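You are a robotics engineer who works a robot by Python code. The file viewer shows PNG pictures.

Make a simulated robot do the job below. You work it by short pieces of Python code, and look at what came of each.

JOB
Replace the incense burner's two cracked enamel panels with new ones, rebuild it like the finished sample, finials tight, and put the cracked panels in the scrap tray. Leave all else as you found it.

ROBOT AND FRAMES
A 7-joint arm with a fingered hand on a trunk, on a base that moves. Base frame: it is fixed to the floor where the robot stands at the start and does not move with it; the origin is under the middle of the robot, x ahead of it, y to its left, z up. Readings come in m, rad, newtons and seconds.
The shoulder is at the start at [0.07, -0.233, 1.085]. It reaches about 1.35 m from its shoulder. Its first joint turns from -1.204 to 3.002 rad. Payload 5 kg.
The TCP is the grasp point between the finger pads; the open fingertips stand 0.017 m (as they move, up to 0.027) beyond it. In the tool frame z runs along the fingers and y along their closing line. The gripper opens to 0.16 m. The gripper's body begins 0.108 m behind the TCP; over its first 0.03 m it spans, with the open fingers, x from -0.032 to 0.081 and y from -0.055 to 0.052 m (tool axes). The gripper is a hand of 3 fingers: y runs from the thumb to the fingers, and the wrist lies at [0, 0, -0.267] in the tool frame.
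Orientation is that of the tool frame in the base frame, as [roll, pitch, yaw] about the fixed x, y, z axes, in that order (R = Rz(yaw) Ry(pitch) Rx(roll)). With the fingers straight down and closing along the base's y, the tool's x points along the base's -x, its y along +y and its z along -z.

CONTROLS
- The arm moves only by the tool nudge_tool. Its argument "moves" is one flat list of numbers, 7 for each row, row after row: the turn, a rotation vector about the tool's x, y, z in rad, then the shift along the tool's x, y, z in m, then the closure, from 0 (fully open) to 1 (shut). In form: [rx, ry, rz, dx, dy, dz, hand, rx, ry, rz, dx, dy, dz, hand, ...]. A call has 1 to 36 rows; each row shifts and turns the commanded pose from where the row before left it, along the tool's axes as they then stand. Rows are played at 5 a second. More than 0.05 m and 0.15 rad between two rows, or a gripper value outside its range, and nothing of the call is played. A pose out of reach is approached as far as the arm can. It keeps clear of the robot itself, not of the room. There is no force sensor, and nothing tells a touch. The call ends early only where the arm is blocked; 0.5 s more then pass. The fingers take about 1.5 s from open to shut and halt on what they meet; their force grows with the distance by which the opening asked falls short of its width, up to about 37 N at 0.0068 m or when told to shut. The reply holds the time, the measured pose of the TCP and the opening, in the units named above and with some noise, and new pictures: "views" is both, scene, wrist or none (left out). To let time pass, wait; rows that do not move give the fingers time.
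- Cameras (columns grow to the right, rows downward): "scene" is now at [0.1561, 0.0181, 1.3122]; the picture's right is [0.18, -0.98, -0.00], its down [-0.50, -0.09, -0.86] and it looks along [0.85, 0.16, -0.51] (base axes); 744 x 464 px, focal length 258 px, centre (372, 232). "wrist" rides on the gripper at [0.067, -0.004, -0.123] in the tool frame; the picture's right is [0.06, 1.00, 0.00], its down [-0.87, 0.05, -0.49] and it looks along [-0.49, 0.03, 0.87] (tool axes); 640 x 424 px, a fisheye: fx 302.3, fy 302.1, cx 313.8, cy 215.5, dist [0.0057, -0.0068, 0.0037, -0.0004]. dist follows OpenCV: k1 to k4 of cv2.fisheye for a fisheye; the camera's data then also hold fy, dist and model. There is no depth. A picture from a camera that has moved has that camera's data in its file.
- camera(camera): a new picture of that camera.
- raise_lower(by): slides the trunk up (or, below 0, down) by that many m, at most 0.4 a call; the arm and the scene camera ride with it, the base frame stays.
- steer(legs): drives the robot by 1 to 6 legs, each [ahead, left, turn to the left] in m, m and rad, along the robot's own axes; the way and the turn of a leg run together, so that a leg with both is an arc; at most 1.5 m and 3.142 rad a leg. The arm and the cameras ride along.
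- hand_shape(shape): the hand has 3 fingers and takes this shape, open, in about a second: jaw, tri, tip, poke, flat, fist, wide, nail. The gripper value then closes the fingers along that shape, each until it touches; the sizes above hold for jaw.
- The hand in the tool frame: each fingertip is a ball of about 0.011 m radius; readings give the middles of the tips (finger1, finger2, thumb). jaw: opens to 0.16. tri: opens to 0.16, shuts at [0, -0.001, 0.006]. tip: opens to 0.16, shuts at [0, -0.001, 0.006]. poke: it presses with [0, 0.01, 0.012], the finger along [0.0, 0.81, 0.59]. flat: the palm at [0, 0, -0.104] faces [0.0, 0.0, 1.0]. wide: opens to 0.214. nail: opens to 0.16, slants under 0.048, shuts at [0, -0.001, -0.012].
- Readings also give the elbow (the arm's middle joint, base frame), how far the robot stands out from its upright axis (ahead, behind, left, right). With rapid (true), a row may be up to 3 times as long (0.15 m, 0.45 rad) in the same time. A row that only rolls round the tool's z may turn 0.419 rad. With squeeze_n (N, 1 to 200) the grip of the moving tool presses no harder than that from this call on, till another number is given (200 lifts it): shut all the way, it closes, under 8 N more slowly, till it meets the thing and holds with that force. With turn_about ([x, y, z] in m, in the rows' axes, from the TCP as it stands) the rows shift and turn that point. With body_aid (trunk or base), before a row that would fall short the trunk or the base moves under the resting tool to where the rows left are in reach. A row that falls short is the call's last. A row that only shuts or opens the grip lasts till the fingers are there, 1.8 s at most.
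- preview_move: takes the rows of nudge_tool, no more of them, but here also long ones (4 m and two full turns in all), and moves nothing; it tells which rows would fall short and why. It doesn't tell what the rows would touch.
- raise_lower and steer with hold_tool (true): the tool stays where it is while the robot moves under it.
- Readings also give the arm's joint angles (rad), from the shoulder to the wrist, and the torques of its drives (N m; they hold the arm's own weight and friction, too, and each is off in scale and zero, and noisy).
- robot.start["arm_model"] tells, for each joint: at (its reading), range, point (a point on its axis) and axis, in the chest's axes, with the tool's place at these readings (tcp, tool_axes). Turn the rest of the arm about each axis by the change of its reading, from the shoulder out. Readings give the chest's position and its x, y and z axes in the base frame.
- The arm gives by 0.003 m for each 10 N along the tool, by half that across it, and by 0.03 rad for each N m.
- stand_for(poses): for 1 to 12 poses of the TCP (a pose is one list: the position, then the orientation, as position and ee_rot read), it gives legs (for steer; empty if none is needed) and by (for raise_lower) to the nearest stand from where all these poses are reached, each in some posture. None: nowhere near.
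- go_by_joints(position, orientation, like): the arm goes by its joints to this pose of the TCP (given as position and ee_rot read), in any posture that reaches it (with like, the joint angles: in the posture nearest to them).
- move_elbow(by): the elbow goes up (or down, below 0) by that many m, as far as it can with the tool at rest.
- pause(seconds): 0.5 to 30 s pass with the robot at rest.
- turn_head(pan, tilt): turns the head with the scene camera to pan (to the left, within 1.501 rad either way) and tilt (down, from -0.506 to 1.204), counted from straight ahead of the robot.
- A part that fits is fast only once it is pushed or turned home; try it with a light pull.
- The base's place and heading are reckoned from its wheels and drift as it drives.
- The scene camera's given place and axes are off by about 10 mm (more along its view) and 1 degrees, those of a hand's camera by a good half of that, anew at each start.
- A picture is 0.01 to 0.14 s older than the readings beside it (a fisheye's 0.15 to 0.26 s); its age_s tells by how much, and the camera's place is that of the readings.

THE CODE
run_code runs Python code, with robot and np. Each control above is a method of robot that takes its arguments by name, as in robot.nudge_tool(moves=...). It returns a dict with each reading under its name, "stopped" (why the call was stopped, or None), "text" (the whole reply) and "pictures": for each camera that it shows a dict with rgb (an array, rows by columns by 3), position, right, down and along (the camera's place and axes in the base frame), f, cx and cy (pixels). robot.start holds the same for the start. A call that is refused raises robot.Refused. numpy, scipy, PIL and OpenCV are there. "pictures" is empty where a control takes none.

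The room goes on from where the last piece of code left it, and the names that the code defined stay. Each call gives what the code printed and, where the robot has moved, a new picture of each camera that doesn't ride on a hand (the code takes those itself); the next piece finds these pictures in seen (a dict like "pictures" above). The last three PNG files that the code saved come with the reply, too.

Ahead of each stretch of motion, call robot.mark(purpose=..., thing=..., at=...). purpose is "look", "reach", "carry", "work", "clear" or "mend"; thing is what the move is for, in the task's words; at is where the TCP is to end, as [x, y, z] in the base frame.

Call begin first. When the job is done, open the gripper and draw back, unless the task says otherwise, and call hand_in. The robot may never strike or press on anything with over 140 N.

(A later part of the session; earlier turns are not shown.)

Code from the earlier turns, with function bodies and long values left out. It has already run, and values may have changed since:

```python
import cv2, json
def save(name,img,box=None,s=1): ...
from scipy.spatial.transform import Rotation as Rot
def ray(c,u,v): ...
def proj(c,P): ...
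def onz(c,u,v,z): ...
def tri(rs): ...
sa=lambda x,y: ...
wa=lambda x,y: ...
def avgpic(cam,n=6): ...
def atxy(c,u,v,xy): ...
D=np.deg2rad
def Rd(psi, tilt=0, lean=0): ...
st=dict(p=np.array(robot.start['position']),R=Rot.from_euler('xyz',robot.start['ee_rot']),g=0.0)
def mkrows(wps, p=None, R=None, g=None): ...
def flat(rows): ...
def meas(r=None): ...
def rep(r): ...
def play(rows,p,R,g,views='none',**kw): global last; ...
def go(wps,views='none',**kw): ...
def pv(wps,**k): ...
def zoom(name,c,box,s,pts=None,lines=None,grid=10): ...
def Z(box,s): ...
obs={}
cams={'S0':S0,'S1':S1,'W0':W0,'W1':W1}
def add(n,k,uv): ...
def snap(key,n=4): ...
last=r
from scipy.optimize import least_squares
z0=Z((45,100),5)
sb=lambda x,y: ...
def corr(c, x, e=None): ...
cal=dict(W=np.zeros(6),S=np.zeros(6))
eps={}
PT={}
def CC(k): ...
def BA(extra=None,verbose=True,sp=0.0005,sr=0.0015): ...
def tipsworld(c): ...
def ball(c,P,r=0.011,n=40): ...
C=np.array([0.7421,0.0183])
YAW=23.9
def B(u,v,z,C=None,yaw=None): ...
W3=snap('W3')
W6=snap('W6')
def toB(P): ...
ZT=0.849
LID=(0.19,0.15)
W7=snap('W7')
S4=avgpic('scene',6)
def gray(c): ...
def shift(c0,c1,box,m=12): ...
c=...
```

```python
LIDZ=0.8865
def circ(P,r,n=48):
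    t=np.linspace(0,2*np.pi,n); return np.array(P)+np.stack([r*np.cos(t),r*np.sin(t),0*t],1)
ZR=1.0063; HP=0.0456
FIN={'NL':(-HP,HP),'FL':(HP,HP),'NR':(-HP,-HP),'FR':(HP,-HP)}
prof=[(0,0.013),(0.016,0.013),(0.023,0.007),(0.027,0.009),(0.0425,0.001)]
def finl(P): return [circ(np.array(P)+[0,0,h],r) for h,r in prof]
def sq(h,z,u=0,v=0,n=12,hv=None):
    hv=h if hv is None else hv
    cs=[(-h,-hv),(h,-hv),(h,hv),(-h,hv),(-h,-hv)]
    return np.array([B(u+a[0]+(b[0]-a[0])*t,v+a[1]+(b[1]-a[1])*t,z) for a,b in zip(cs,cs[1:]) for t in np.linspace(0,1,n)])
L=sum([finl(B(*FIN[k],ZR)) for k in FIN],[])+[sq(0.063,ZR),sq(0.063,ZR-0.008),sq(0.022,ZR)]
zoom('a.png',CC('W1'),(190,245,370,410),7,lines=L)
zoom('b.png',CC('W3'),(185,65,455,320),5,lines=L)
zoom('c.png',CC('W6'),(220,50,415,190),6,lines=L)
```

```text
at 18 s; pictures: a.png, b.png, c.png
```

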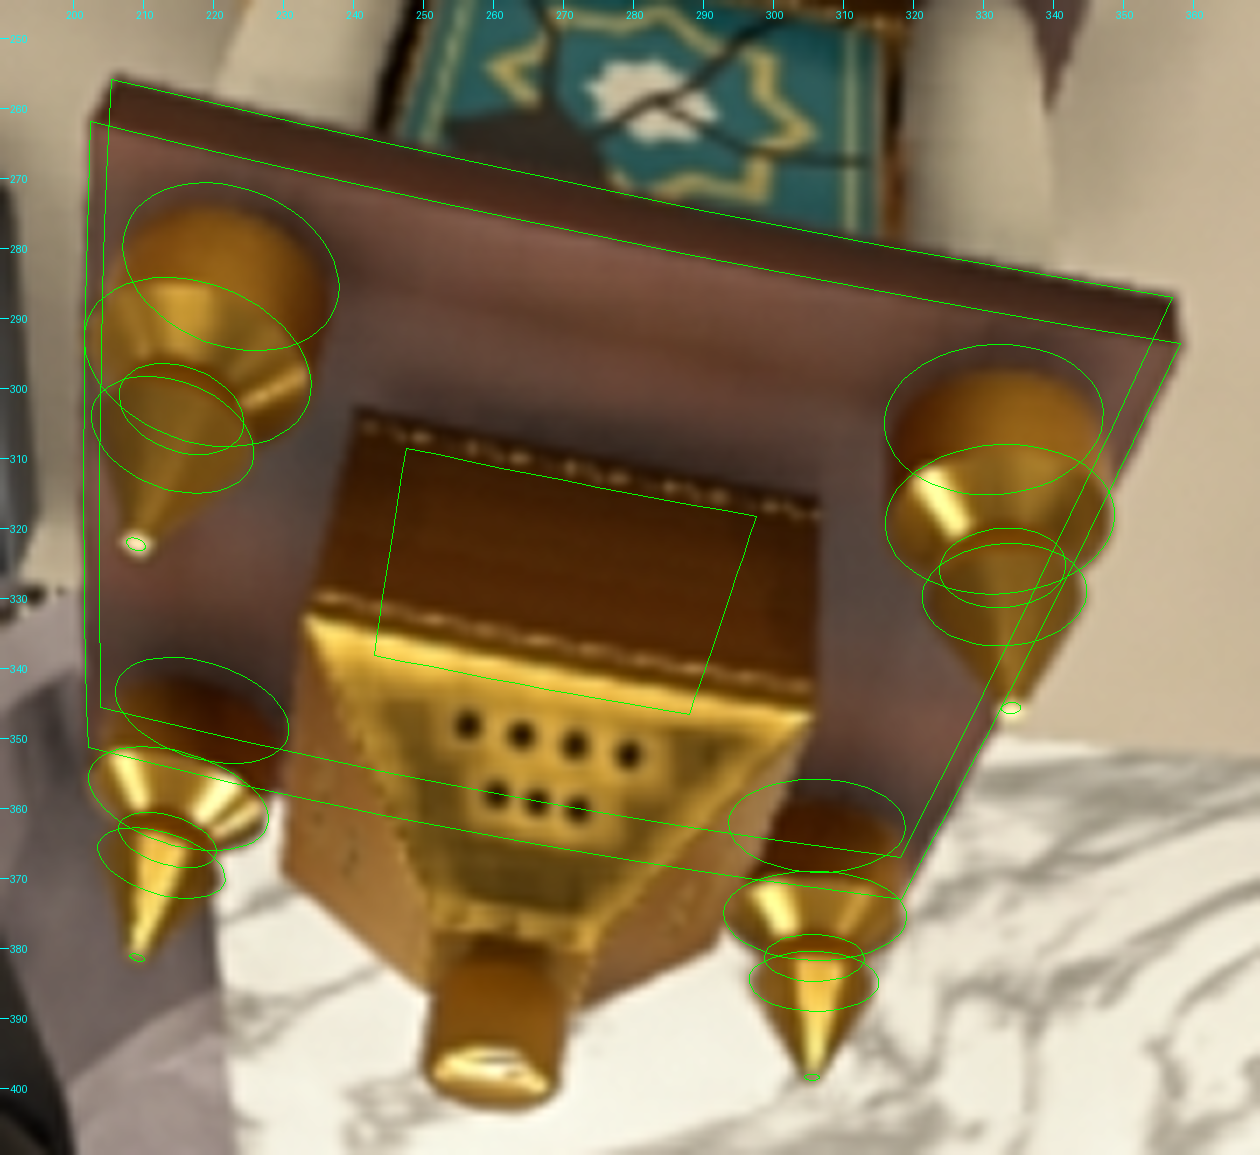

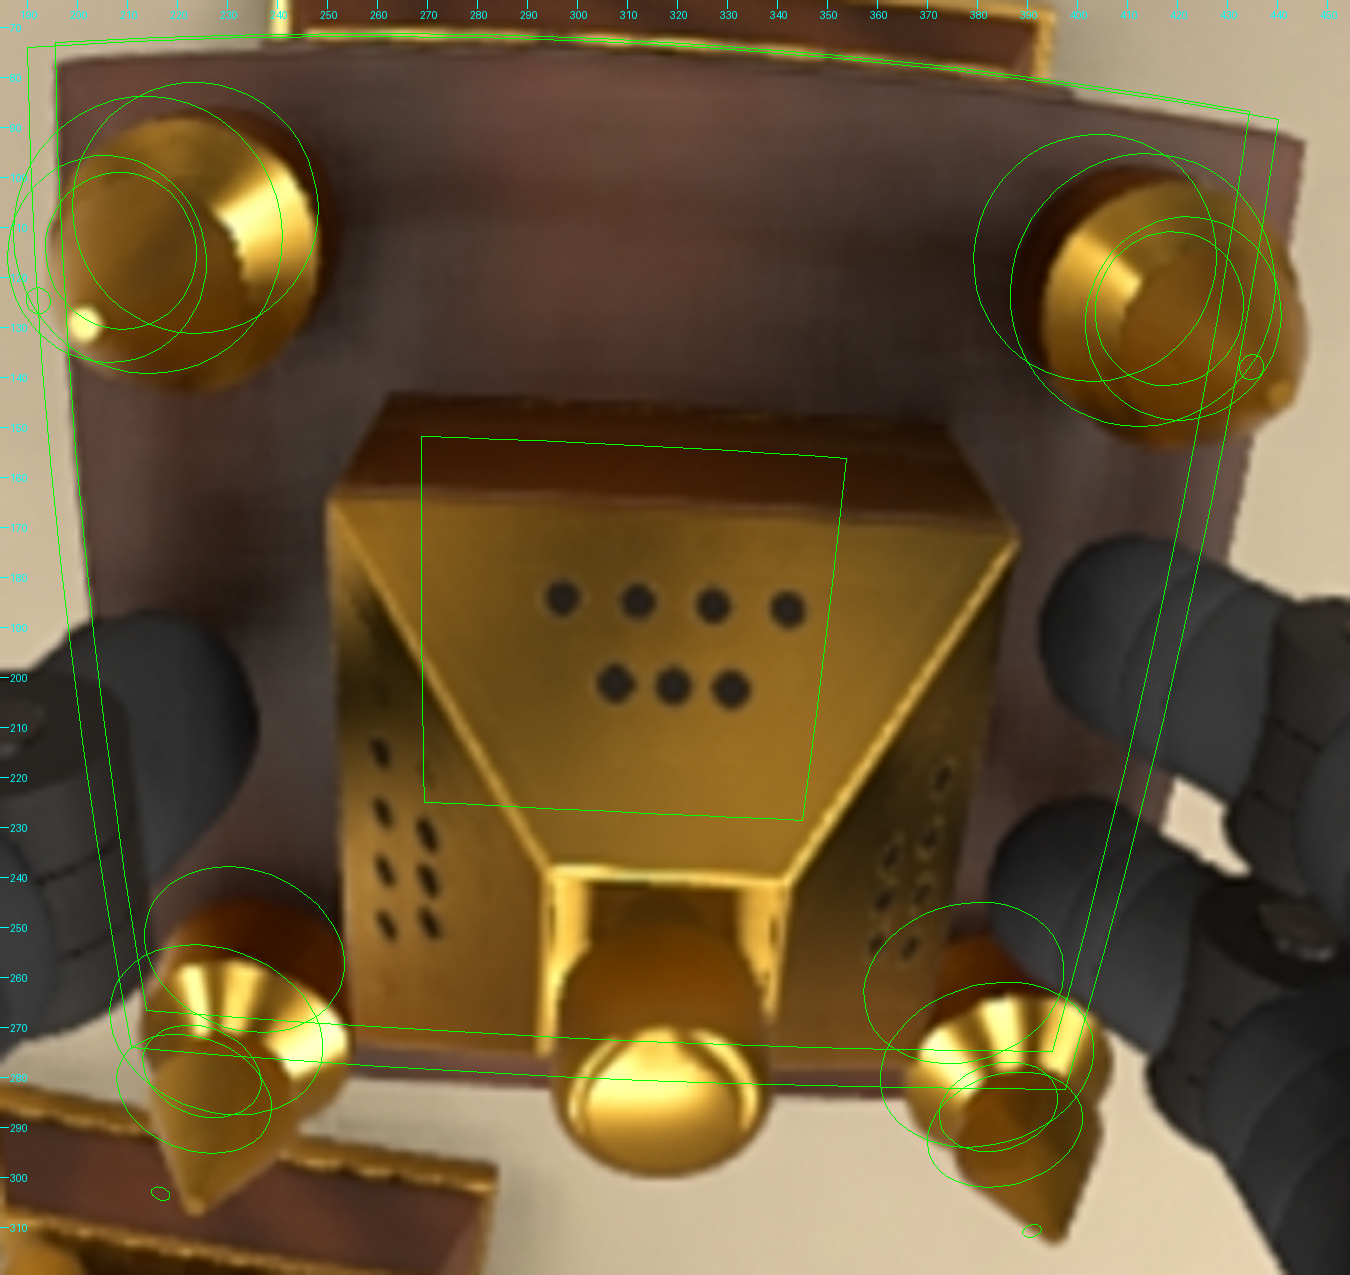

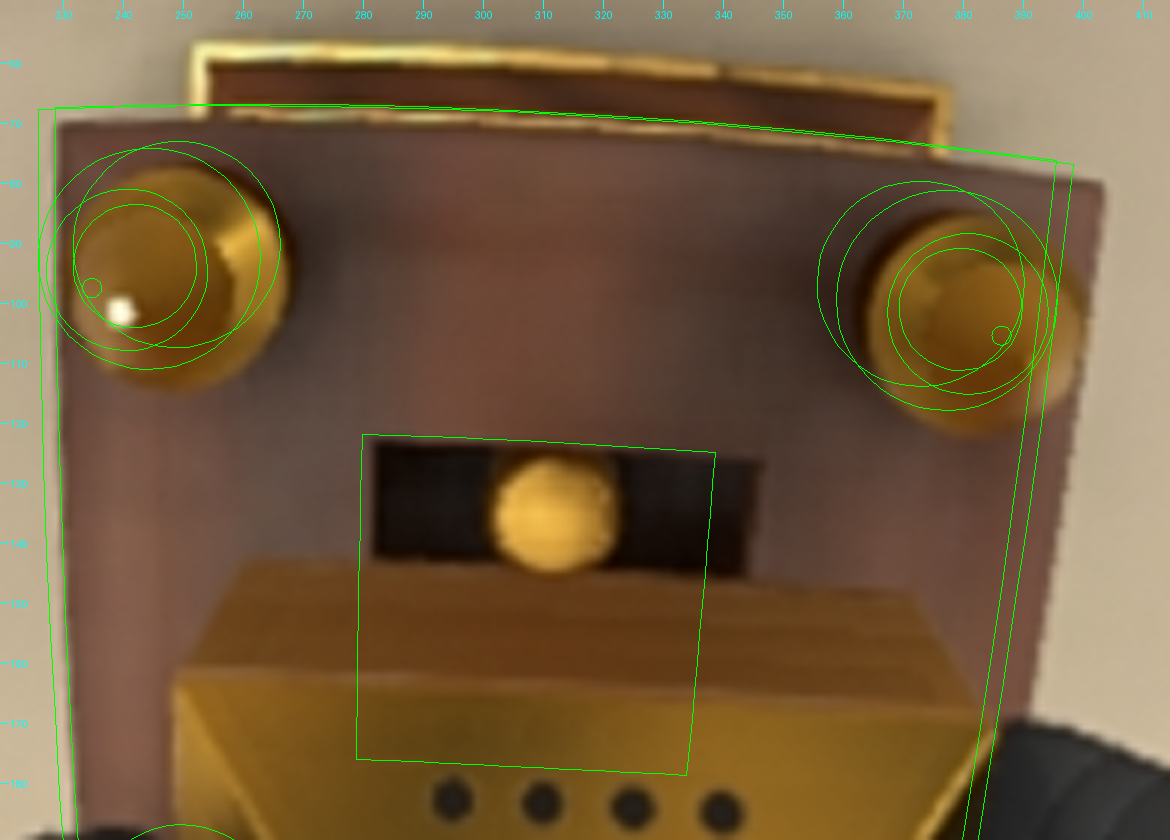

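```python
HOLD=(None,None,None)
robot.mark(purpose='clear',thing="incense burner's lid",at=list(B(*LID,0.96)))
r=go([(B(*LID,0.8855),None,0.53)])
robot.mark(purpose='reach',thing="far-left finial",at=list(B(*FIN['FL'],1.085)))
r=go([(B(*LID,0.96),None,0.53,0.03),(B(0.15,0.125,1.06),Rd(-15),0.6,0.04,0.145),(B(0.055,0.053,1.095),Rd(-72),0.72,0.04,0.145),(B(*FIN['FL'],1.085),Rd(-78),0.72,0.008),HOLD,HOLD])
print(r['text'])
W8=snap('W8'); save('w.png',W8['rgb'],None,2)
L=sum([finl(B(*FIN[k],ZR)) for k in FIN],[])+[sq(0.063,ZR),sq(0.023,ZR)]
zoom('a.png',CC('W8'),(130,80,420,350),4,lines=L)
```

```text
t 18.3 stop None pos [0.8546 0.2311 0.8848] err mm [-0.4 -1.3 -0.7] rot err [0.003 0.002 0.002] w 0.0568 
   q [2.105, -0.202, -2.208, 1.154, -1.072, 0.768, 0.963] tq [58.36, 15.5, 12.82, -17.55, -0.45, 0.34, 0.03]
t 23.2 stop None pos [0.7653 0.0782 1.0863] err mm [-0.  -0.3  1.3] rot err [-0.005  0.001 -0.   ] w 0.0452 
   q [2.368, 0.112, -2.049, 1.489, -1.288, 0.812, 2.656] tq [50.18, 9.24, 15.87, -17.45, -0.35, 0.38, 0.06]
t: 23.2
position: [0.7653, 0.0782, 1.0863]
ee_rot: [-3.14, 0.005, 1.78]
gripper_width: 0.0452
shape: tri
fingertips: [[0.0148, 0.0332, 0.005], [-0.0146, 0.0322, 0.0067], [0.0003, -0.0353, 0.0055]]
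joint angles: [2.368, 0.112, -2.049, 1.489, -1.288, 0.812, 2.656]
joint torques: [50.18, 9.24, 15.87, -17.45, -0.35, 0.38, 0.06]
elbow: [0.4746, -0.2613, 1.4753]
joints allow a turn about the tool's z of: [0.349, -6.109]
trunk travel left (down, up): [-0.475, 0.465]
robot x, y, heading: [0.0018, -0.0018, 0.002]
stands out: [0.848, 0.28, 0.28, 0.354]
chest position: [0.0056, -0.0021, 1.085]
chest axes: [[1.0, 0.0, -0.0045], [0.0, 1.0, 0.0016], [0.0045, -0.0016, 1.0]]
head pan, tilt: [0.183, 0.532]
at 23 s; pictures: scene, w.png, a.png
```

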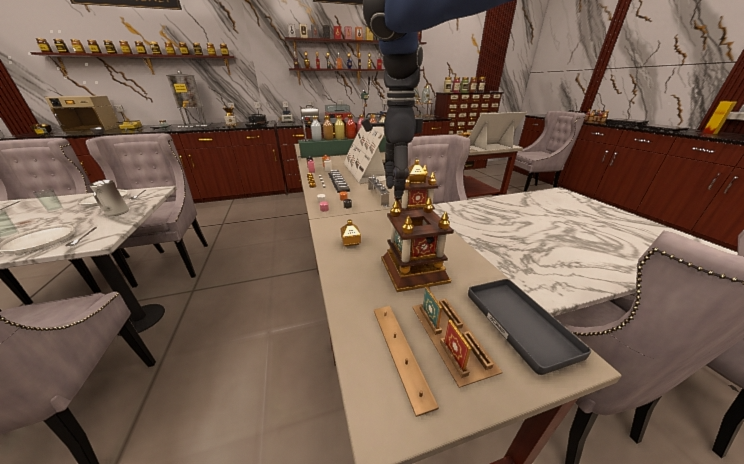

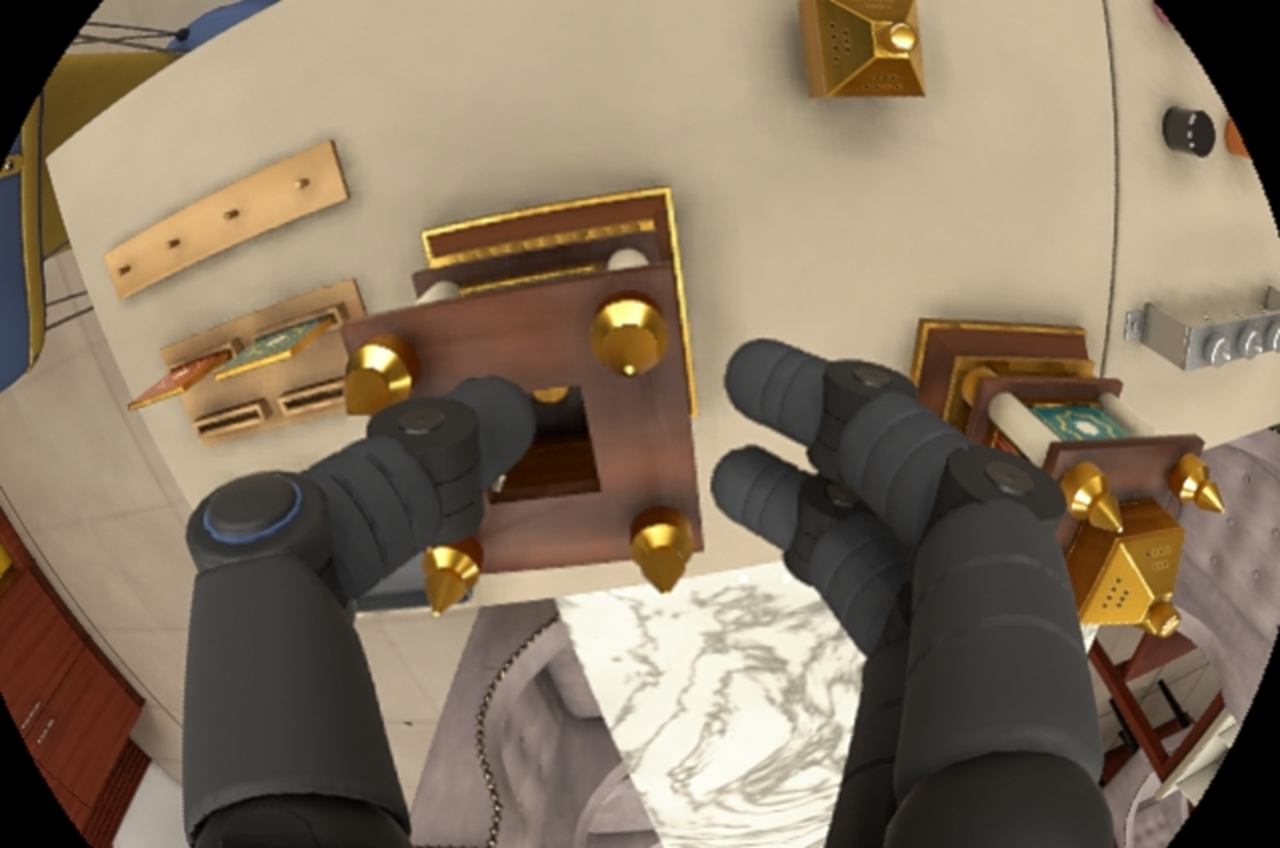

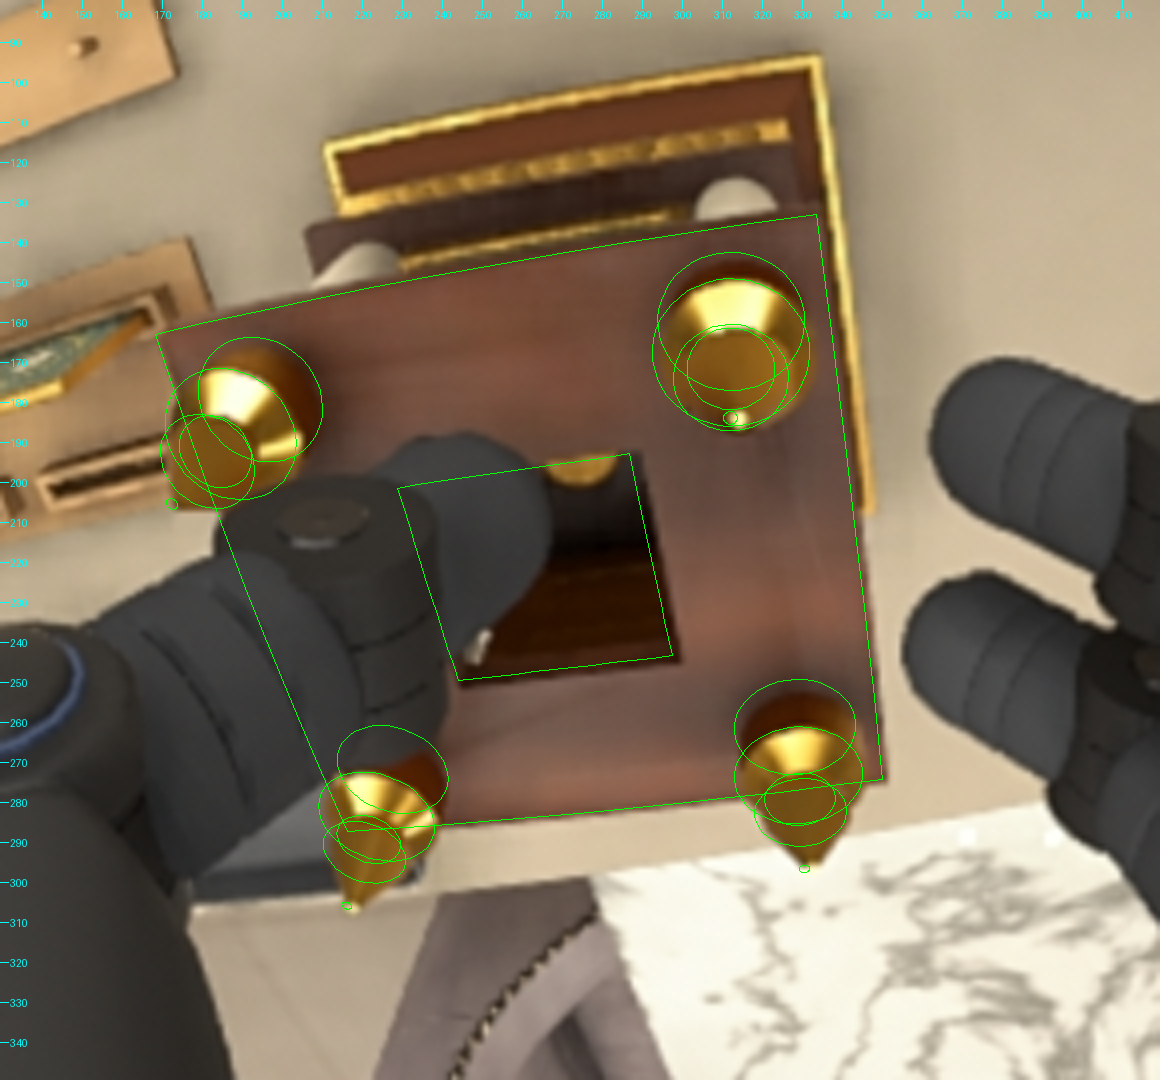

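```python
zoom('a.png',W8,(40,55,200,235),7)
zoom('b.png',W3,(220,0,480,90),5)
zoom('c.png',W6,(270,0,450,50),6)
```

```text
at 23 s; pictures: a.png, b.png, c.png
```

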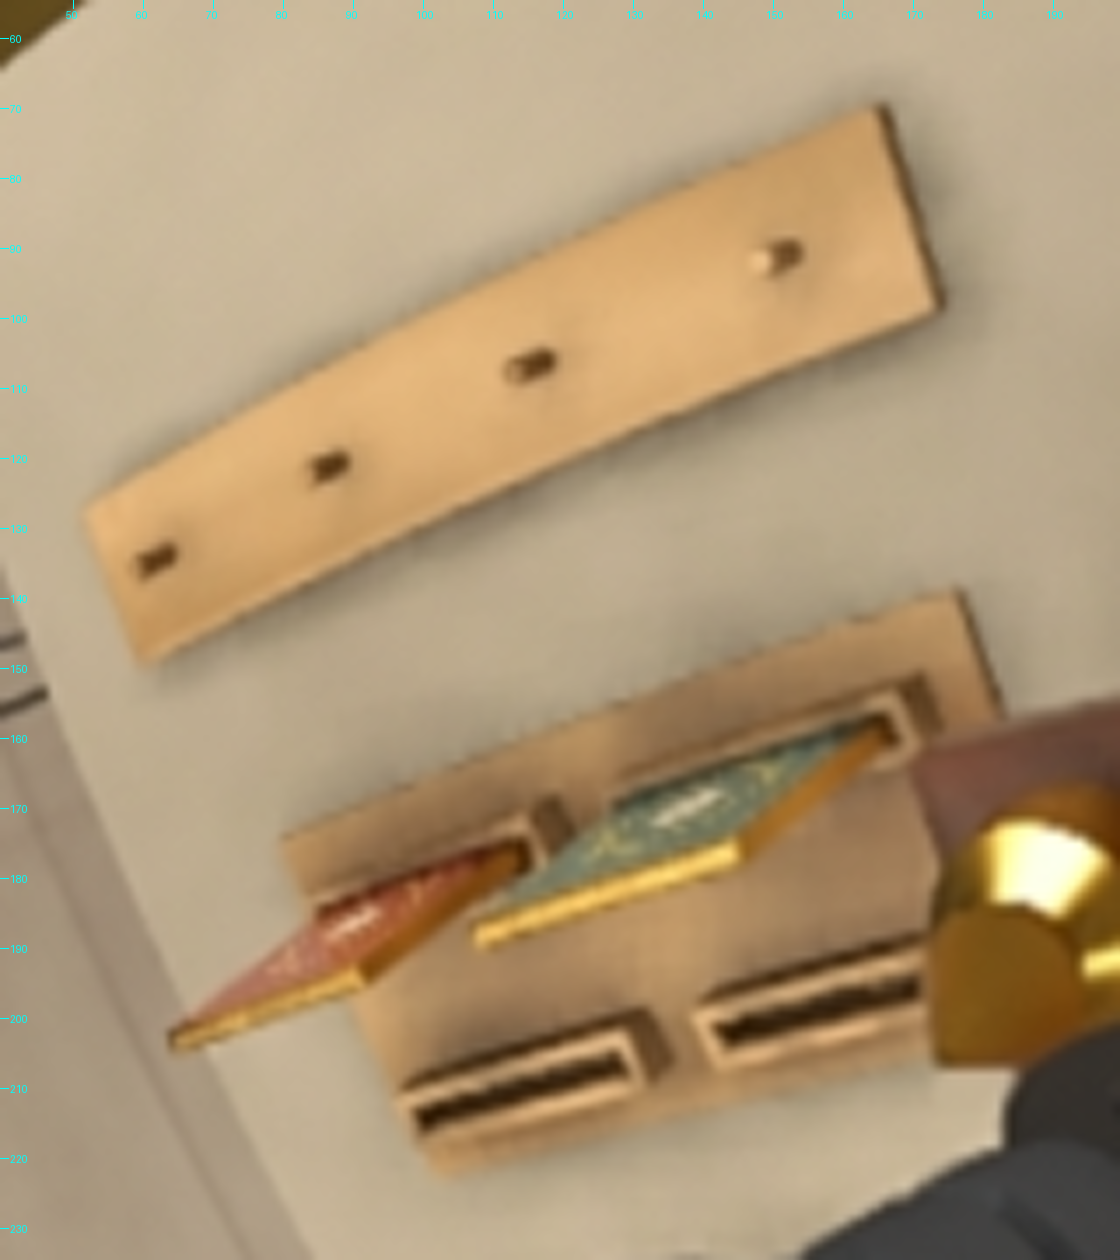

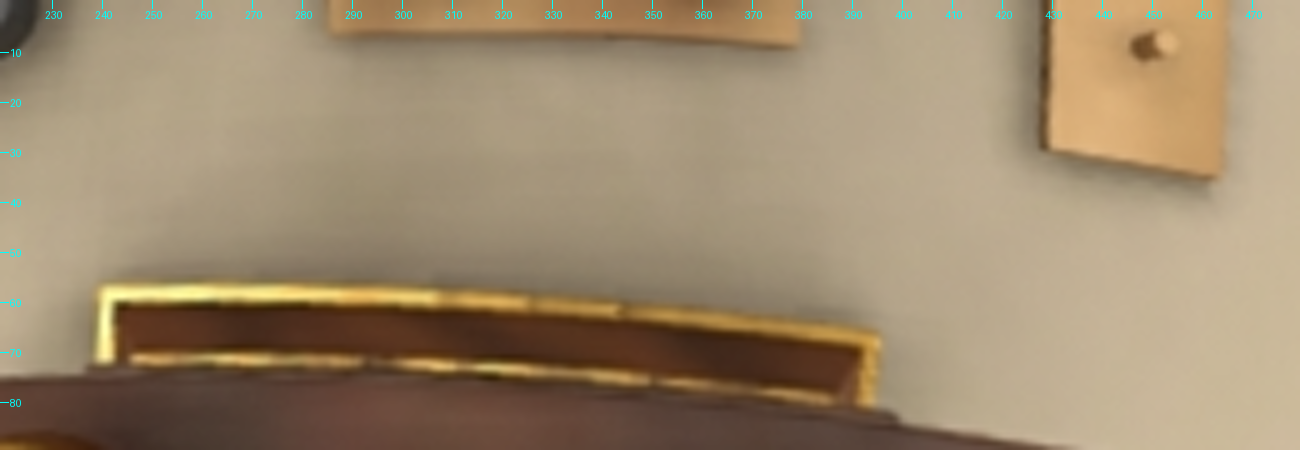

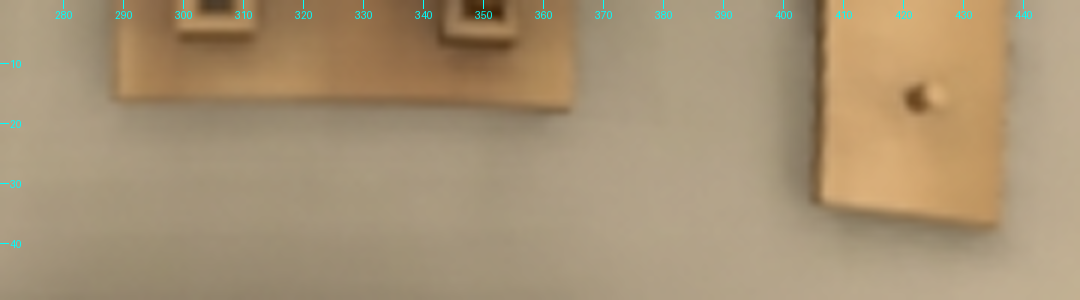

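```python
def addm(k,zf,**d):
    for n,a in d.items(): add(n,k,zf(*a))
addm('W8',Z((40,55),7),brdFL=(876,104),brdFR=(936,312),brdNL=(80,513),brdNR=(142,670),peg4=(760,262),peg3=(515,371),peg2=(311,477),peg1=(137,570),rackFL=(955,590),rackNL=(279,838),redN=(168,1043),redF=(361,977),tealN=(473,940),tealF=(742,851))
addm('W8',Z((130,80),4),roofFL=(819,212),roofNL=(162,328),roofFR=(887,781),tipFL=(737,419),tipFR=(812,864),tipNR=(353,907),baseNLt=(322,144),holeFL=(640,453),holeFR=(683,662))
addm('W3',Z((220,0),5),brdFL=(1221,180),brdFR=(1049,150),peg4=(1165,43),rackFL=(801,48),rackFR=(329,34),baseNLt=(881,333),baseNRt=(99,287))
addm('W3',Z((185,65),5),roofNR=(55,66),roofNL=(1305,141),tipNR=(84,324),tipNL=(1280,392),tipFR=(197,1205),tipFL=(1057,1235),domeNR=(329,500),domeNL=(1020,541))
addm('W6',Z((270,0),6),brdFL=(1000,227),brdFR=(824,204),peg4=(936,97),rackFL=(573,111),rackFR=(113,100))
addm('W6',Z((220,50),6),roofNR=(56,124),roofNL=(1105,184),tipNR=(120,312),tipNL=(1032,362),baseNLt=(954,90),baseNRt=(191,43),holeNR=(373,440),holeNL=(764,461))
add('tealN','W0',z0(205,683))
SIG={'W1':(0.004,0.003),'W2':(0.004,0.003),'W6':(0.002,0.001)}
import inspect
def BA(extra=None,verbose=True,sp=0.0005,sr=0.0015,only=None):
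    names=[n for n in obs if len(set(k for k,_ in obs[n]))>=2]
    ck=sorted(set(k for n in names for k,_ in obs[n]))
    P0=np.array([tri([ray(CC(k),*uv) for k,uv in obs[n]])[0] for n in names])
    byc={k:[(i,uv) for i,n in enumerate(names) for kk,uv in obs[n] if kk==k] for k in ck}
    idx={k:np.array([i for i,_ in byc[k]]) for k in ck}; UV={k:np.array([uv for _,uv in byc[k]]) for k in ck}
    def un(x): return x[:6],x[6:12],{k:x[12+6*j:18+6*j] for j,k in enumerate(ck)},x[12+6*len(ck):].reshape(-1,3)
    def f(x):
        w,s,e,P=un(x); res=[]
        for k in ck:
            c=corr(cams[k],w if k[0]=='W' else s,e[k])
            res.append((proj(c,P[idx[k]])-UV[k]).ravel()/0.5)
        res+=[w[:3]/0.008,w[3:]/0.004,s[:3]/0.015,s[3:]/0.012]
        for k in ck:
            a,b=SIG.get(k,(sr,sp)); res+=[e[k][:3]/a,e[k][3:]/b]
        if extra: res.append(extra(w,dict(zip(names,P))))
        return np.concatenate(res)
    x0=np.concatenate([cal['W'],cal['S']]+[eps.get(k,np.zeros(6)) for k in ck]+[P0.ravel()])
    o=least_squares(f,x0,loss='soft_l1',f_scale=2,x_scale=0.001)
    w,s,e,P=un(o.x); cal['W'],cal['S']=w,s; eps.update(e); PT.update(zip(names,P))
    cov=np.linalg.inv(o.jac.T@o.jac); sd=np.sqrt(np.diag(cov))
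    print('W',w,'sd',sd[:6]);print('S',s,'cost',o.cost)
    for k in ck: print(k,(e[k]*1000).round(1))
    if verbose:
        for i,n in enumerate(names):
            if only and not any(n.startswith(t) for t in only): continue
            print(n,P[i],toB(P[i])[:2],(sd[12+6*len(ck)+3*i:][:3]*1000).round(1),[(k,round(float(np.linalg.norm(proj(CC(k),P[i])[0]-uv)),1)) for k,uv in obs[n]])
BA()
```

```text
W [ 0.0065  0.0039  0.0009 -0.     -0.0029 -0.0023] sd [0.0024 0.0017 0.0022 0.0006 0.0021 0.0036]
S [ 0.0167 -0.0103  0.0026 -0.0045  0.0084 -0.0024] cost 52.42622227605716
S0 [-0.3 -0.1  0.4  0.1  0.  -0. ]
S1 [ 0.4 -0.1 -0.3 -0.1 -0.   0. ]
W0 [-0.1 -0.2  0.   0.   0.   0.1]
W1 [-3.   4.2  1.6  0.3  1.4 -0.2]
W2 [ 8.1  0.1 -2.   0.3  3.   1.4]
W3 [-0.4  0.4 -0.5 -0.  -0.1  0.1]
W6 [-0.7 -0.2  0.9  0.   0.  -2. ]
W8 [ 0.2 -0.7  0.1  0.   0.   0.2]
tipNL [0.6808 0.0424 1.0472] [-0.0462  0.0469] [0.6 0.5 4.1] [('W1', 0.1), ('S1', 0.3), ('W3', 0.0), ('W6', 0.1)]
tipFL [0.7642 0.0801 1.0472] [0.0453 0.0476] [0.5 0.5 4.1] [('W1', 0.6), ('S1', 0.5), ('W8', 0.3), ('W3', 0.4)]
tipNR [ 0.7188 -0.041   1.0472] [-0.0453 -0.0448] [0.6 0.6 4.1] [('W1', 0.2), ('S1', 0.2), ('W2', 0.1), ('W8', 0.3), ('W3', 0.1), ('W6', 0.2)]
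tipFR [ 0.8025 -0.003   1.0466] [ 0.0466 -0.0439] [0.6 0.6 4.1] [('W1', 0.2), ('S1', 0.4), ('W2', 0.2), ('W8', 0.3), ('W3', 0.2)]
knob [0.7415 0.0198 1.0761] [0.     0.0016] [0.6 0.6 4.1] [('W1', 0.4), ('S1', 0.7), ('W2', 0.3)]
roofNL [0.6573 0.0516 1.0046] [-0.064   0.0648] [0.6 0.5 4.2] [('W1', 1.2), ('S1', 0.1), ('W2', 0.3), ('W8', 1.2), ('W3', 0.1), ('W6', 0.4)]
roofFL [0.7724 0.1042 1.0054] [0.0625 0.0663] [0.6 0.6 4.2] [('W1', 0.4), ('S1', 0.2), ('W8', 0.3)]
baseNL [0.6418 0.0566 0.8526] [-0.0762  0.0756] [0.9 0.9 4.4] [('W1', 0.2), ('S1', 0.5), ('W0', 0.6)]
baseFL [0.7765 0.1196 0.8541] [0.0725 0.0786] [1.4 0.9 4.8] [('W1', 0.3), ('S1', 0.4), ('W0', 0.3)]
platNL [0.66   0.0524 0.9239] [-0.0612  0.0644] [0.8 1.4 4.6] [('W1', 0.4), ('S1', 1.4)]
platFL [0.7712 0.1016 0.9229] [0.0603 0.0644] [1.4 1.1 4.7] [('W1', 0.0), ('S1', 0.1)]
domeNL [0.7035 0.0341 1.0393] [-0.0289  0.0301] [0.5 0.5 4.1] [('W1', 0.2), ('S1', 0.5), ('W2', 0.3), ('W3', 0.2)]
domeFL [0.7566 0.0568 1.0375] [0.0288 0.0293] [1.2 1.4 4.3] [('W1', 0.2), ('S1', 0.8)]
roofNR [ 0.7098 -0.0642  1.0059] [-0.063  -0.0624] [0.7 0.7 4.4] [('W2', 0.4), ('S1', 0.4), ('W3', 0.3), ('W6', 0.3)]
roofFR [ 0.8253 -0.012   1.005 ] [ 0.0638 -0.0614] [0.8 0.8 4.3] [('W2', 0.0), ('W8', 0.0)]
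domeNR [ 0.728  -0.0184  1.0363] [-0.0278 -0.0279] [0.8 0.6 4.4] [('W2', 0.3), ('S1', 0.4), ('W3', 0.2)]
hL1 [0.7237 0.0377 1.045 ] [-0.009   0.0252] [0.6 0.6 4.2] [('W2', 0.2), ('W1', 0.2)]
hL2 [0.7291 0.0401 1.0449] [-0.0031  0.0252] [0.6 0.6 4.2] [('W2', 0.1), ('W1', 0.1)]
hL3 [0.7344 0.0425 1.0449] [0.0028 0.0253] [0.6 0.6 4.2] [('W2', 0.0), ('W1', 0.0)]
hL4 [0.7399 0.045  1.0448] [0.0088 0.0253] [0.6 0.6 4.2] [('W2', 0.1), ('W1', 0.1)]
hL5 [0.7295 0.0354 1.0506] [-0.0046  0.0207] [0.6 0.6 4.2] [('W2', 0.0), ('W1', 0.0)]
hL6 [0.7336 0.0372 1.0505] [-0.0001  0.0208] [0.6 0.6 4.2] [('W2', 0.1), ('W1', 0.1)]
hL7 [0.7377 0.0391 1.0505] [0.0044 0.0208] [0.6 0.6 4.2] [('W2', 0.0), ('W1', 0.0)]
baseNLt [0.6424 0.0565 0.8592] [-0.0757  0.0753] [0.7 0.6 4.3] [('W2', 0.1), ('W1', 0.9), ('W0', 0.6), ('S1', 0.5), ('W8', 0.3), ('W3', 0.2), ('W6', 0.5)]
baseNRt [ 0.7038 -0.0795  0.861 ] [-0.0746 -0.0739] [0.8 0.8 4.7] [('W2', 0.2), ('S1', 0.1), ('W3', 0.2), ('W6', 0.4)]
brdFL [0.5706 0.1022 0.8543] [-0.1228  0.1462] [0.8 0.7 4.2] [('W2', 0.2), ('W1', 0.2), ('W0', 0.6), ('S0', 0.0), ('W8', 0.2), ('W3', 0.2), ('W6', 0.2)]
brdFR [0.5891 0.0679 0.8547] [-0.1198  0.1074] [0.8 0.7 4.3] [('W2', 0.5), ('W1', 0.2), ('W0', 1.4), ('S0', 0.4), ('W8', 0.6), ('W3', 0.1), ('W6', 0.4)]
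rackFL [0.599  0.0159 0.8522] [-0.1318  0.0558] [0.8 0.7 4.3] [('W2', 0.4), ('W1', 0.2), ('S0', 0.4), ('W8', 0.2), ('W3', 0.2), ('W6', 0.2)]
rackFR [ 0.6403 -0.0638  0.8513] [-0.1264 -0.0338] [0.8 0.8 4.5] [('W2', 0.3), ('W1', 0.2), ('W3', 0.2), ('W6', 0.4)]
peg4 [0.5578 0.0735 0.8659] [-0.1462  0.1252] [0.8 0.7 4.2] [('W2', 0.2), ('W1', 0.1), ('W0', 0.6), ('W8', 0.3), ('W3', 0.1), ('W6', 0.4)]
brdNL [ 0.3687 -0.0034  0.856 ] [-0.3502  0.1315] [1.1 1.1 4.3] [('W1', 0.2), ('W0', 0.6), ('S0', 0.3), ('W8', 0.5)]
brdNR [ 0.3866 -0.0385  0.8548] [-0.348   0.0921] [1.1 1.1 4.3] [('W1', 0.3), ('W0', 0.1), ('S0', 0.9), ('W8', 0.4)]
rackNL [ 0.4281 -0.0736  0.8533] [-0.3243  0.0432] [1.1 1.1 4.3] [('W1', 0.1), ('W0', 0.2), ('S0', 0.5), ('W8', 0.4)]
peg3 [0.5051 0.0457 0.8665] [-0.2056  0.1211] [1.7 1.4 5. ] [('W1', 0.2), ('W8', 0.2)]
peg2 [0.4519 0.0172 0.8648] [-0.2657  0.1166] [1.  1.  4.3] [('W1', 0.4), ('W0', 0.3), ('W8', 0.2)]
peg1 [ 0.3992 -0.0097  0.8656] [-0.3248  0.1133] [1.1 1.2 4.3] [('W1', 0.4), ('W0', 0.2), ('W8', 0.7)]
redN [ 0.4524 -0.083   0.9231] [-0.3059  0.0247] [1.1 1.1 4.2] [('W1', 0.2), ('W0', 1.3), ('S0', 0.8), ('W8', 0.4)]
redF [ 0.5084 -0.0551  0.9222] [-0.2434  0.0276] [0.9 0.9 4.2] [('W1', 0.3), ('W0', 0.2), ('S0', 0.7), ('W8', 0.5)]
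tealN [ 0.5368 -0.0395  0.9235] [-0.2111  0.0303] [1.  1.  4.3] [('W8', 0.2), ('W0', 0.2)]
at 23 s; pictures: none, as the robot has not moved
```

```python
C=np.array([0.7416,0.0196]); YAW=24.4; HP=0.0458; ZR=1.005
FIN={'NL':(-HP,HP),'FL':(HP,HP),'NR':(-HP,-HP),'FR':(HP,-HP)}
AM=robot.start['arm_model']
def fk(q):
    Rm=np.eye(3); t=np.zeros(3); ax=[];pt=[]
    for i in range(7):
        a=Rm@np.array(AM['axis'][i]); p_=Rm@np.array(AM['point'][i])+t
        ax.append(a);pt.append(p_)
        Ri=Rot.from_rotvec(a/np.linalg.norm(a)*(q[i]-AM['at'][i])).as_matrix()
        Rm=Ri@Rm; t=Ri@(t-p_)+p_
    P=Rm@np.array(AM['tcp'])+t
    J=np.array([np.concatenate([np.cross(a,P-p_),a]) for a,p_ in zip(ax,pt)]).T
    return P,Rm@np.array(AM['tool_axes']).T,J
def force(r,r0):
    # force on the hand from outside, from the change of the drive torques
    J=fk(r['joint angles'])[2]; dt=np.array(r['joint torques'])-np.array(r0['joint torques'])
    w=np.array([1/1.0,1/0.4,1/0.4,1/0.4,1/0.15,1/0.15,1/0.15])
    return -np.linalg.lstsq((J[:3].T)*w[:,None],dt*w,rcond=None)[0]
def rep(r):
    pm,Rm=meas(r)
    print('t',r['t'],r['stopped'] or '','B',toB(pm),'err',((pm-st['p'])*1000).round(1),'rot',(Rm*st['R'].inv()).as_rotvec().round(3),'w',r['gripper_width'],'q7',r['joint angles'][6],'tq',r['joint torques'])
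robot.mark(purpose='reach',thing="far-left finial",at=list(B(*FIN['FL'],1.024)))
r0=go([(B(*FIN['FL'],1.05),Rd(-85),0.74,0.018),(B(*FIN['FL'],1.034),None,0.74,0.008),(B(*FIN['FL'],1.029),None,0.74,0.005)])
for z in [1.026,1.0235,1.021,1.0185,1.016]:
    r=go([(B(*FIN['FL'],z),None,None)]); F=force(r,r0); print(z,F.round(1))
    if F[2]>2.5: break
W9=snap('W9'); save('w.png',W9['rgb'],None,2); print(r['fingertips'])
```

```text
t 24.6  B [0.0449 0.0463 1.0298] err [-1.   0.1  0.8] rot [-0.002  0.004  0.003] w 0.0423 q7 2.841 tq [53.57, 9.19, 17.91, -16.45, -0.28, 0.31, -0.04]
t 25.0  B [0.0453 0.0472 1.0267] err [-1.1  1.1  0.7] rot [-0.002  0.004  0.003] w 0.0423 q7 2.843 tq [53.41, 8.27, 18.07, -15.49, -0.31, 0.22, -0.02]
1.026 [ 0.3 -0.4  1.3]
t 25.6  B [0.0436 0.0462 1.0243] err [-2.2 -0.5  0.8] rot [-0.001  0.004  0.003] w 0.0423 q7 2.847 tq [52.81, 8.44, 17.38, -15.71, -0.24, 0.29, -0.01]
1.0235 [ 0.1 -0.3  2. ]
t 26.2  B [0.044  0.0459 1.0247] err [-1.7 -0.6  3.7] rot [-0.     0.005  0.003] w 0.0425 q7 2.847 tq [50.29, 6.93, 16.91, -14.45, -0.29, 0.14, -0.01]
1.021 [ 0.1 -0.8  5.6]
[[0.0155, 0.0306, 0.0058], [-0.0157, 0.0317, 0.0062], [0.0004, -0.0328, 0.0043]]
at 26 s; pictures: scene, w.png
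```

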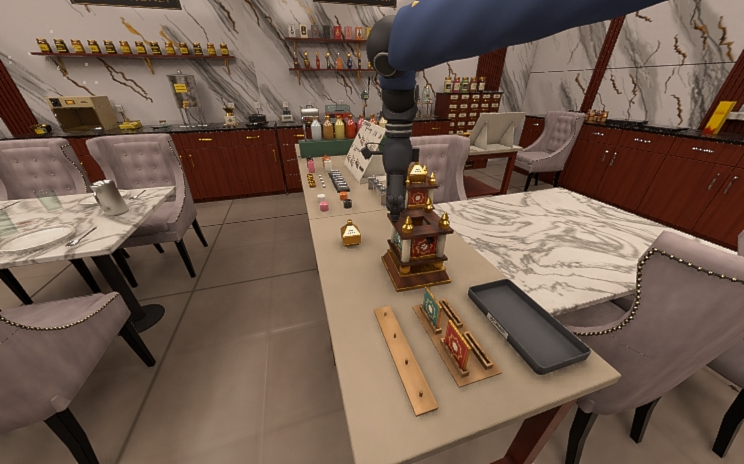

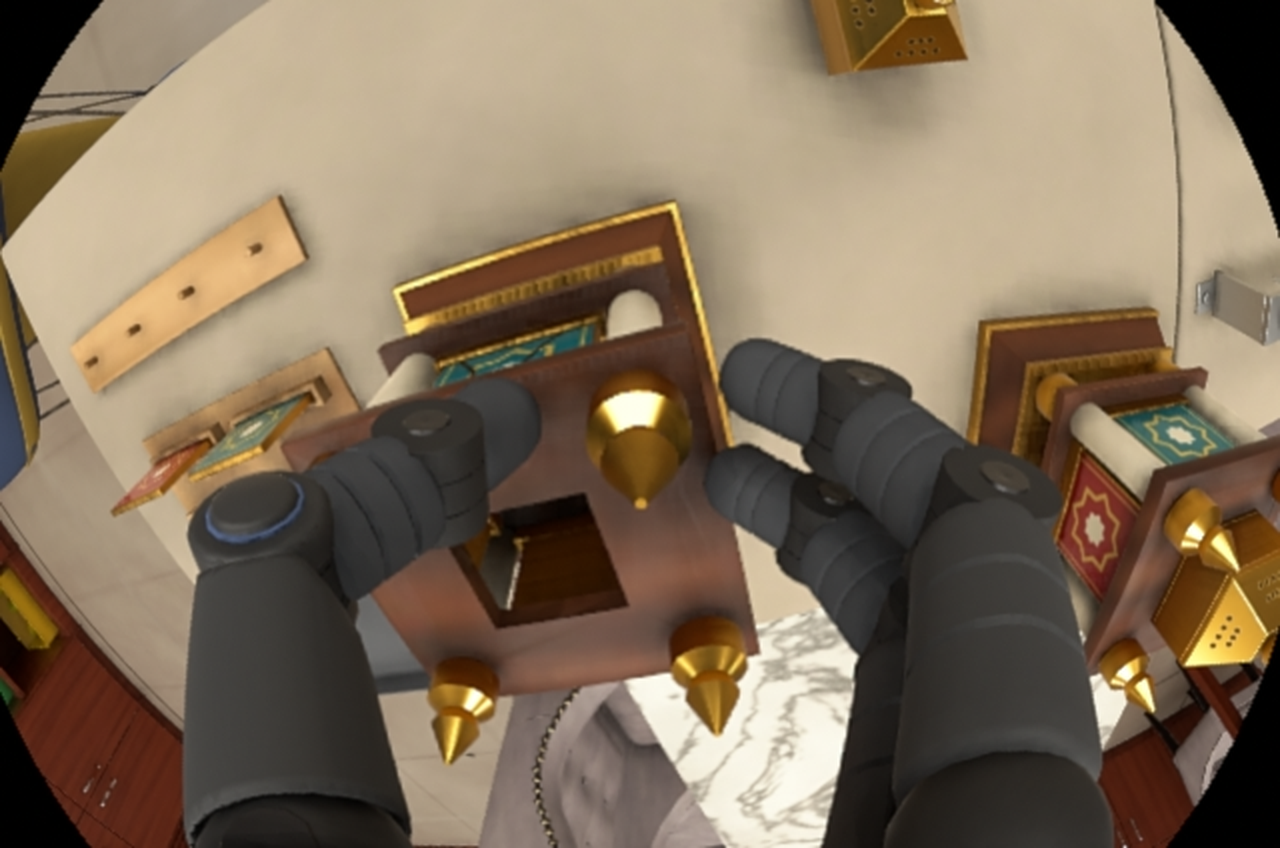

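```python
ZR=1.008
def hand_at(P,psi,oy=0.002,ox=0.0):
    # TCP that puts the point P at (ox,oy) in the tool frame
    return np.array(P)-Rd(psi).apply([ox,oy,0])
robot.mark(purpose='work',thing="far-left finial (unscrew)",at=list(B(*FIN['FL'],1.0265)))
r0=go([(B(*FIN['FL'],1.0275),None,None)])
r=go([(None,None,1.0)],squeeze_n=25)
print(r['fingertips'],force(r,r0).round(1))
W10=snap('W10'); zoom('a.png',W10,(220,130,420,300),6)
```

```text
t 26.7  B [0.0441 0.0476 1.0293] err [-2.3  1.   1.8] rot [-0.001  0.001  0.002] w 0.0425 q7 2.847 tq [52.35, 8.68, 17.1, -16.5, -0.34, 0.33, -0.01]
t 28.4  B [0.0444 0.0474 1.0298] err [-1.9  0.9  2.3] rot [0.001 0.003 0.003] w 0.0171 q7 2.845 tq [52.77, 8.75, 16.8, -15.78, -0.58, 0.54, -0.06]
[[0.0149, 0.0162, 0.0058], [-0.0153, 0.0174, 0.0057], [0.0002, -0.0183, 0.0043]] [1.  0.7 0.3]
at 28 s; pictures: scene, a.png
```

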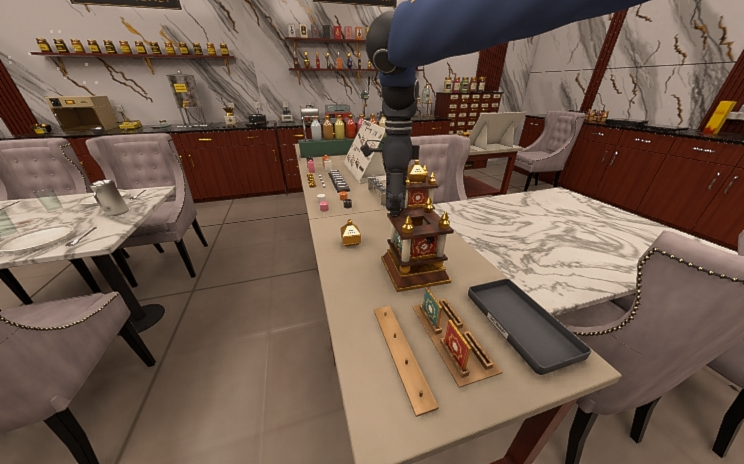

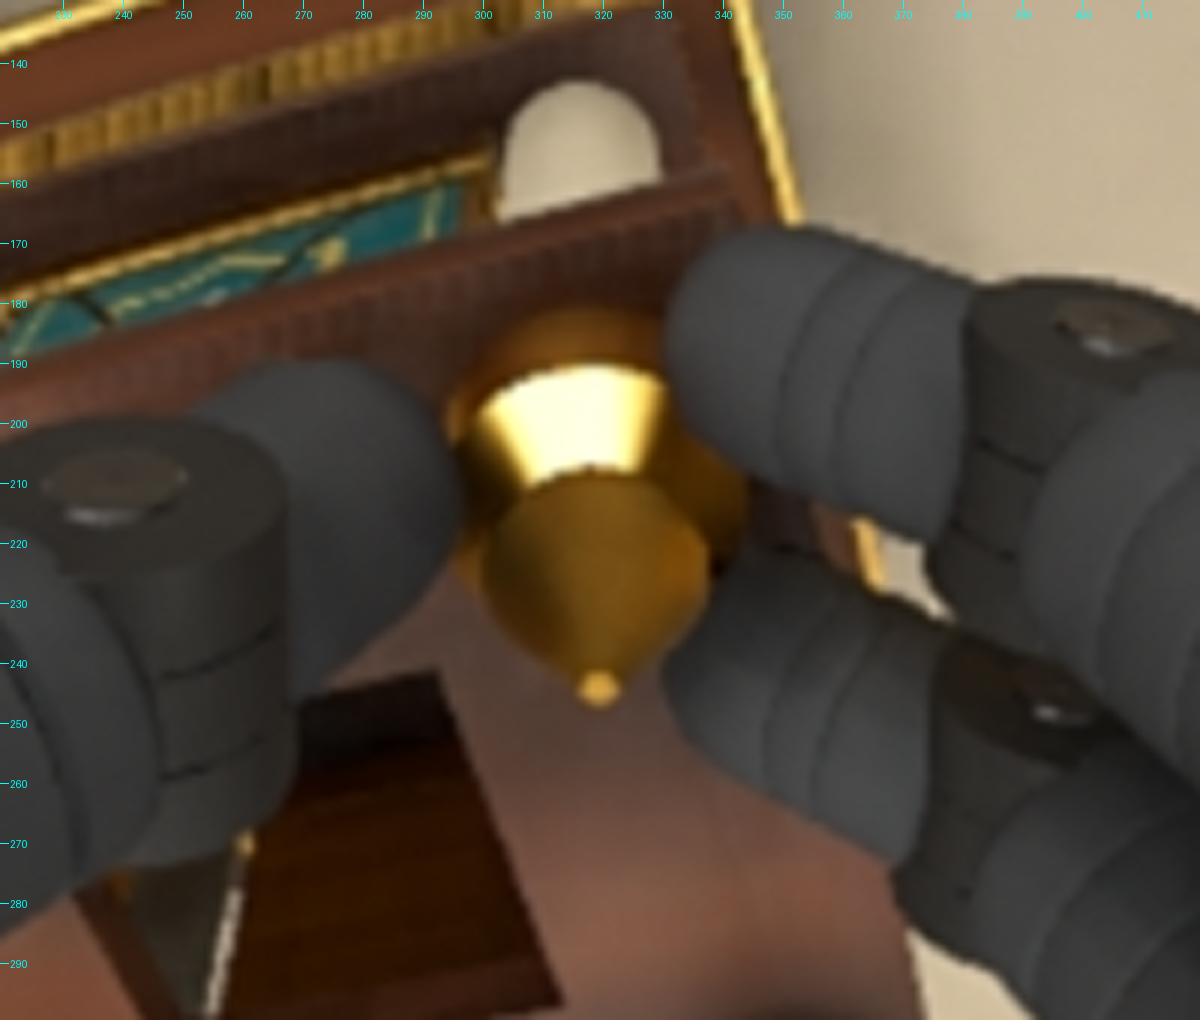

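```python
OY=0.002
def psi_now():
    x=st['R'].apply([-1,0,0]); return np.degrees(np.arctan2(x[1],x[0]))
def turn(deg,dz=0.0,step=0.14,g=None,**kw):
    # roll about the vertical through the held finial; deg>0 anticlockwise from above
    n=max(1,int(np.ceil(abs(D(deg))/step))); o=np.array([0,OY,0]); A=st['p']+st['R'].apply(o); wps=[]
    for i in range(1,n+1):
        Q=Rot.from_euler('z',D(deg)*i/n)*st['R']
        wps.append((A+[0,0,dz*i/n]-Q.apply(o),Q,g,0.05,1.0))
    if step>0.149: kw['rapid']=True
    return go(wps,**kw)
rg=last
r=turn(25,step=0.09); print(force(r,rg).round(1))
c=snap('tmp'); zoom('a.png',c,(220,130,420,300),4)
r=turn(65,step=0.14); print(force(r,rg).round(1),r['fingertips'])
c=snap('tmp'); zoom('b.png',c,(220,130,420,300),4)
```

```text
t 29.9  B [0.0446 0.0474 1.0306] err [-2.   1.8  3.1] rot [-0.002  0.003 -0.001] w 0.015 q7 2.436 tq [50.02, 9.53, 14.11, -16.18, -0.25, -0.32, -0.17]
[-3.9  0.3  4.1]
t 32.1  B [0.0456 0.044  1.0294] err [-1.6  0.1  1.9] rot [ 0.003  0.004 -0.002] w 0.0151 q7 1.408 tq [44.76, 10.48, 11.08, -18.76, 0.71, -1.06, -0.04]
[-9.3 -0.7  7.1] [[0.0149, 0.0138, 0.006], [-0.0147, 0.0172, 0.0058], [0.0002, -0.0183, 0.0043]]
at 32 s; pictures: scene, a.png, b.png
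```

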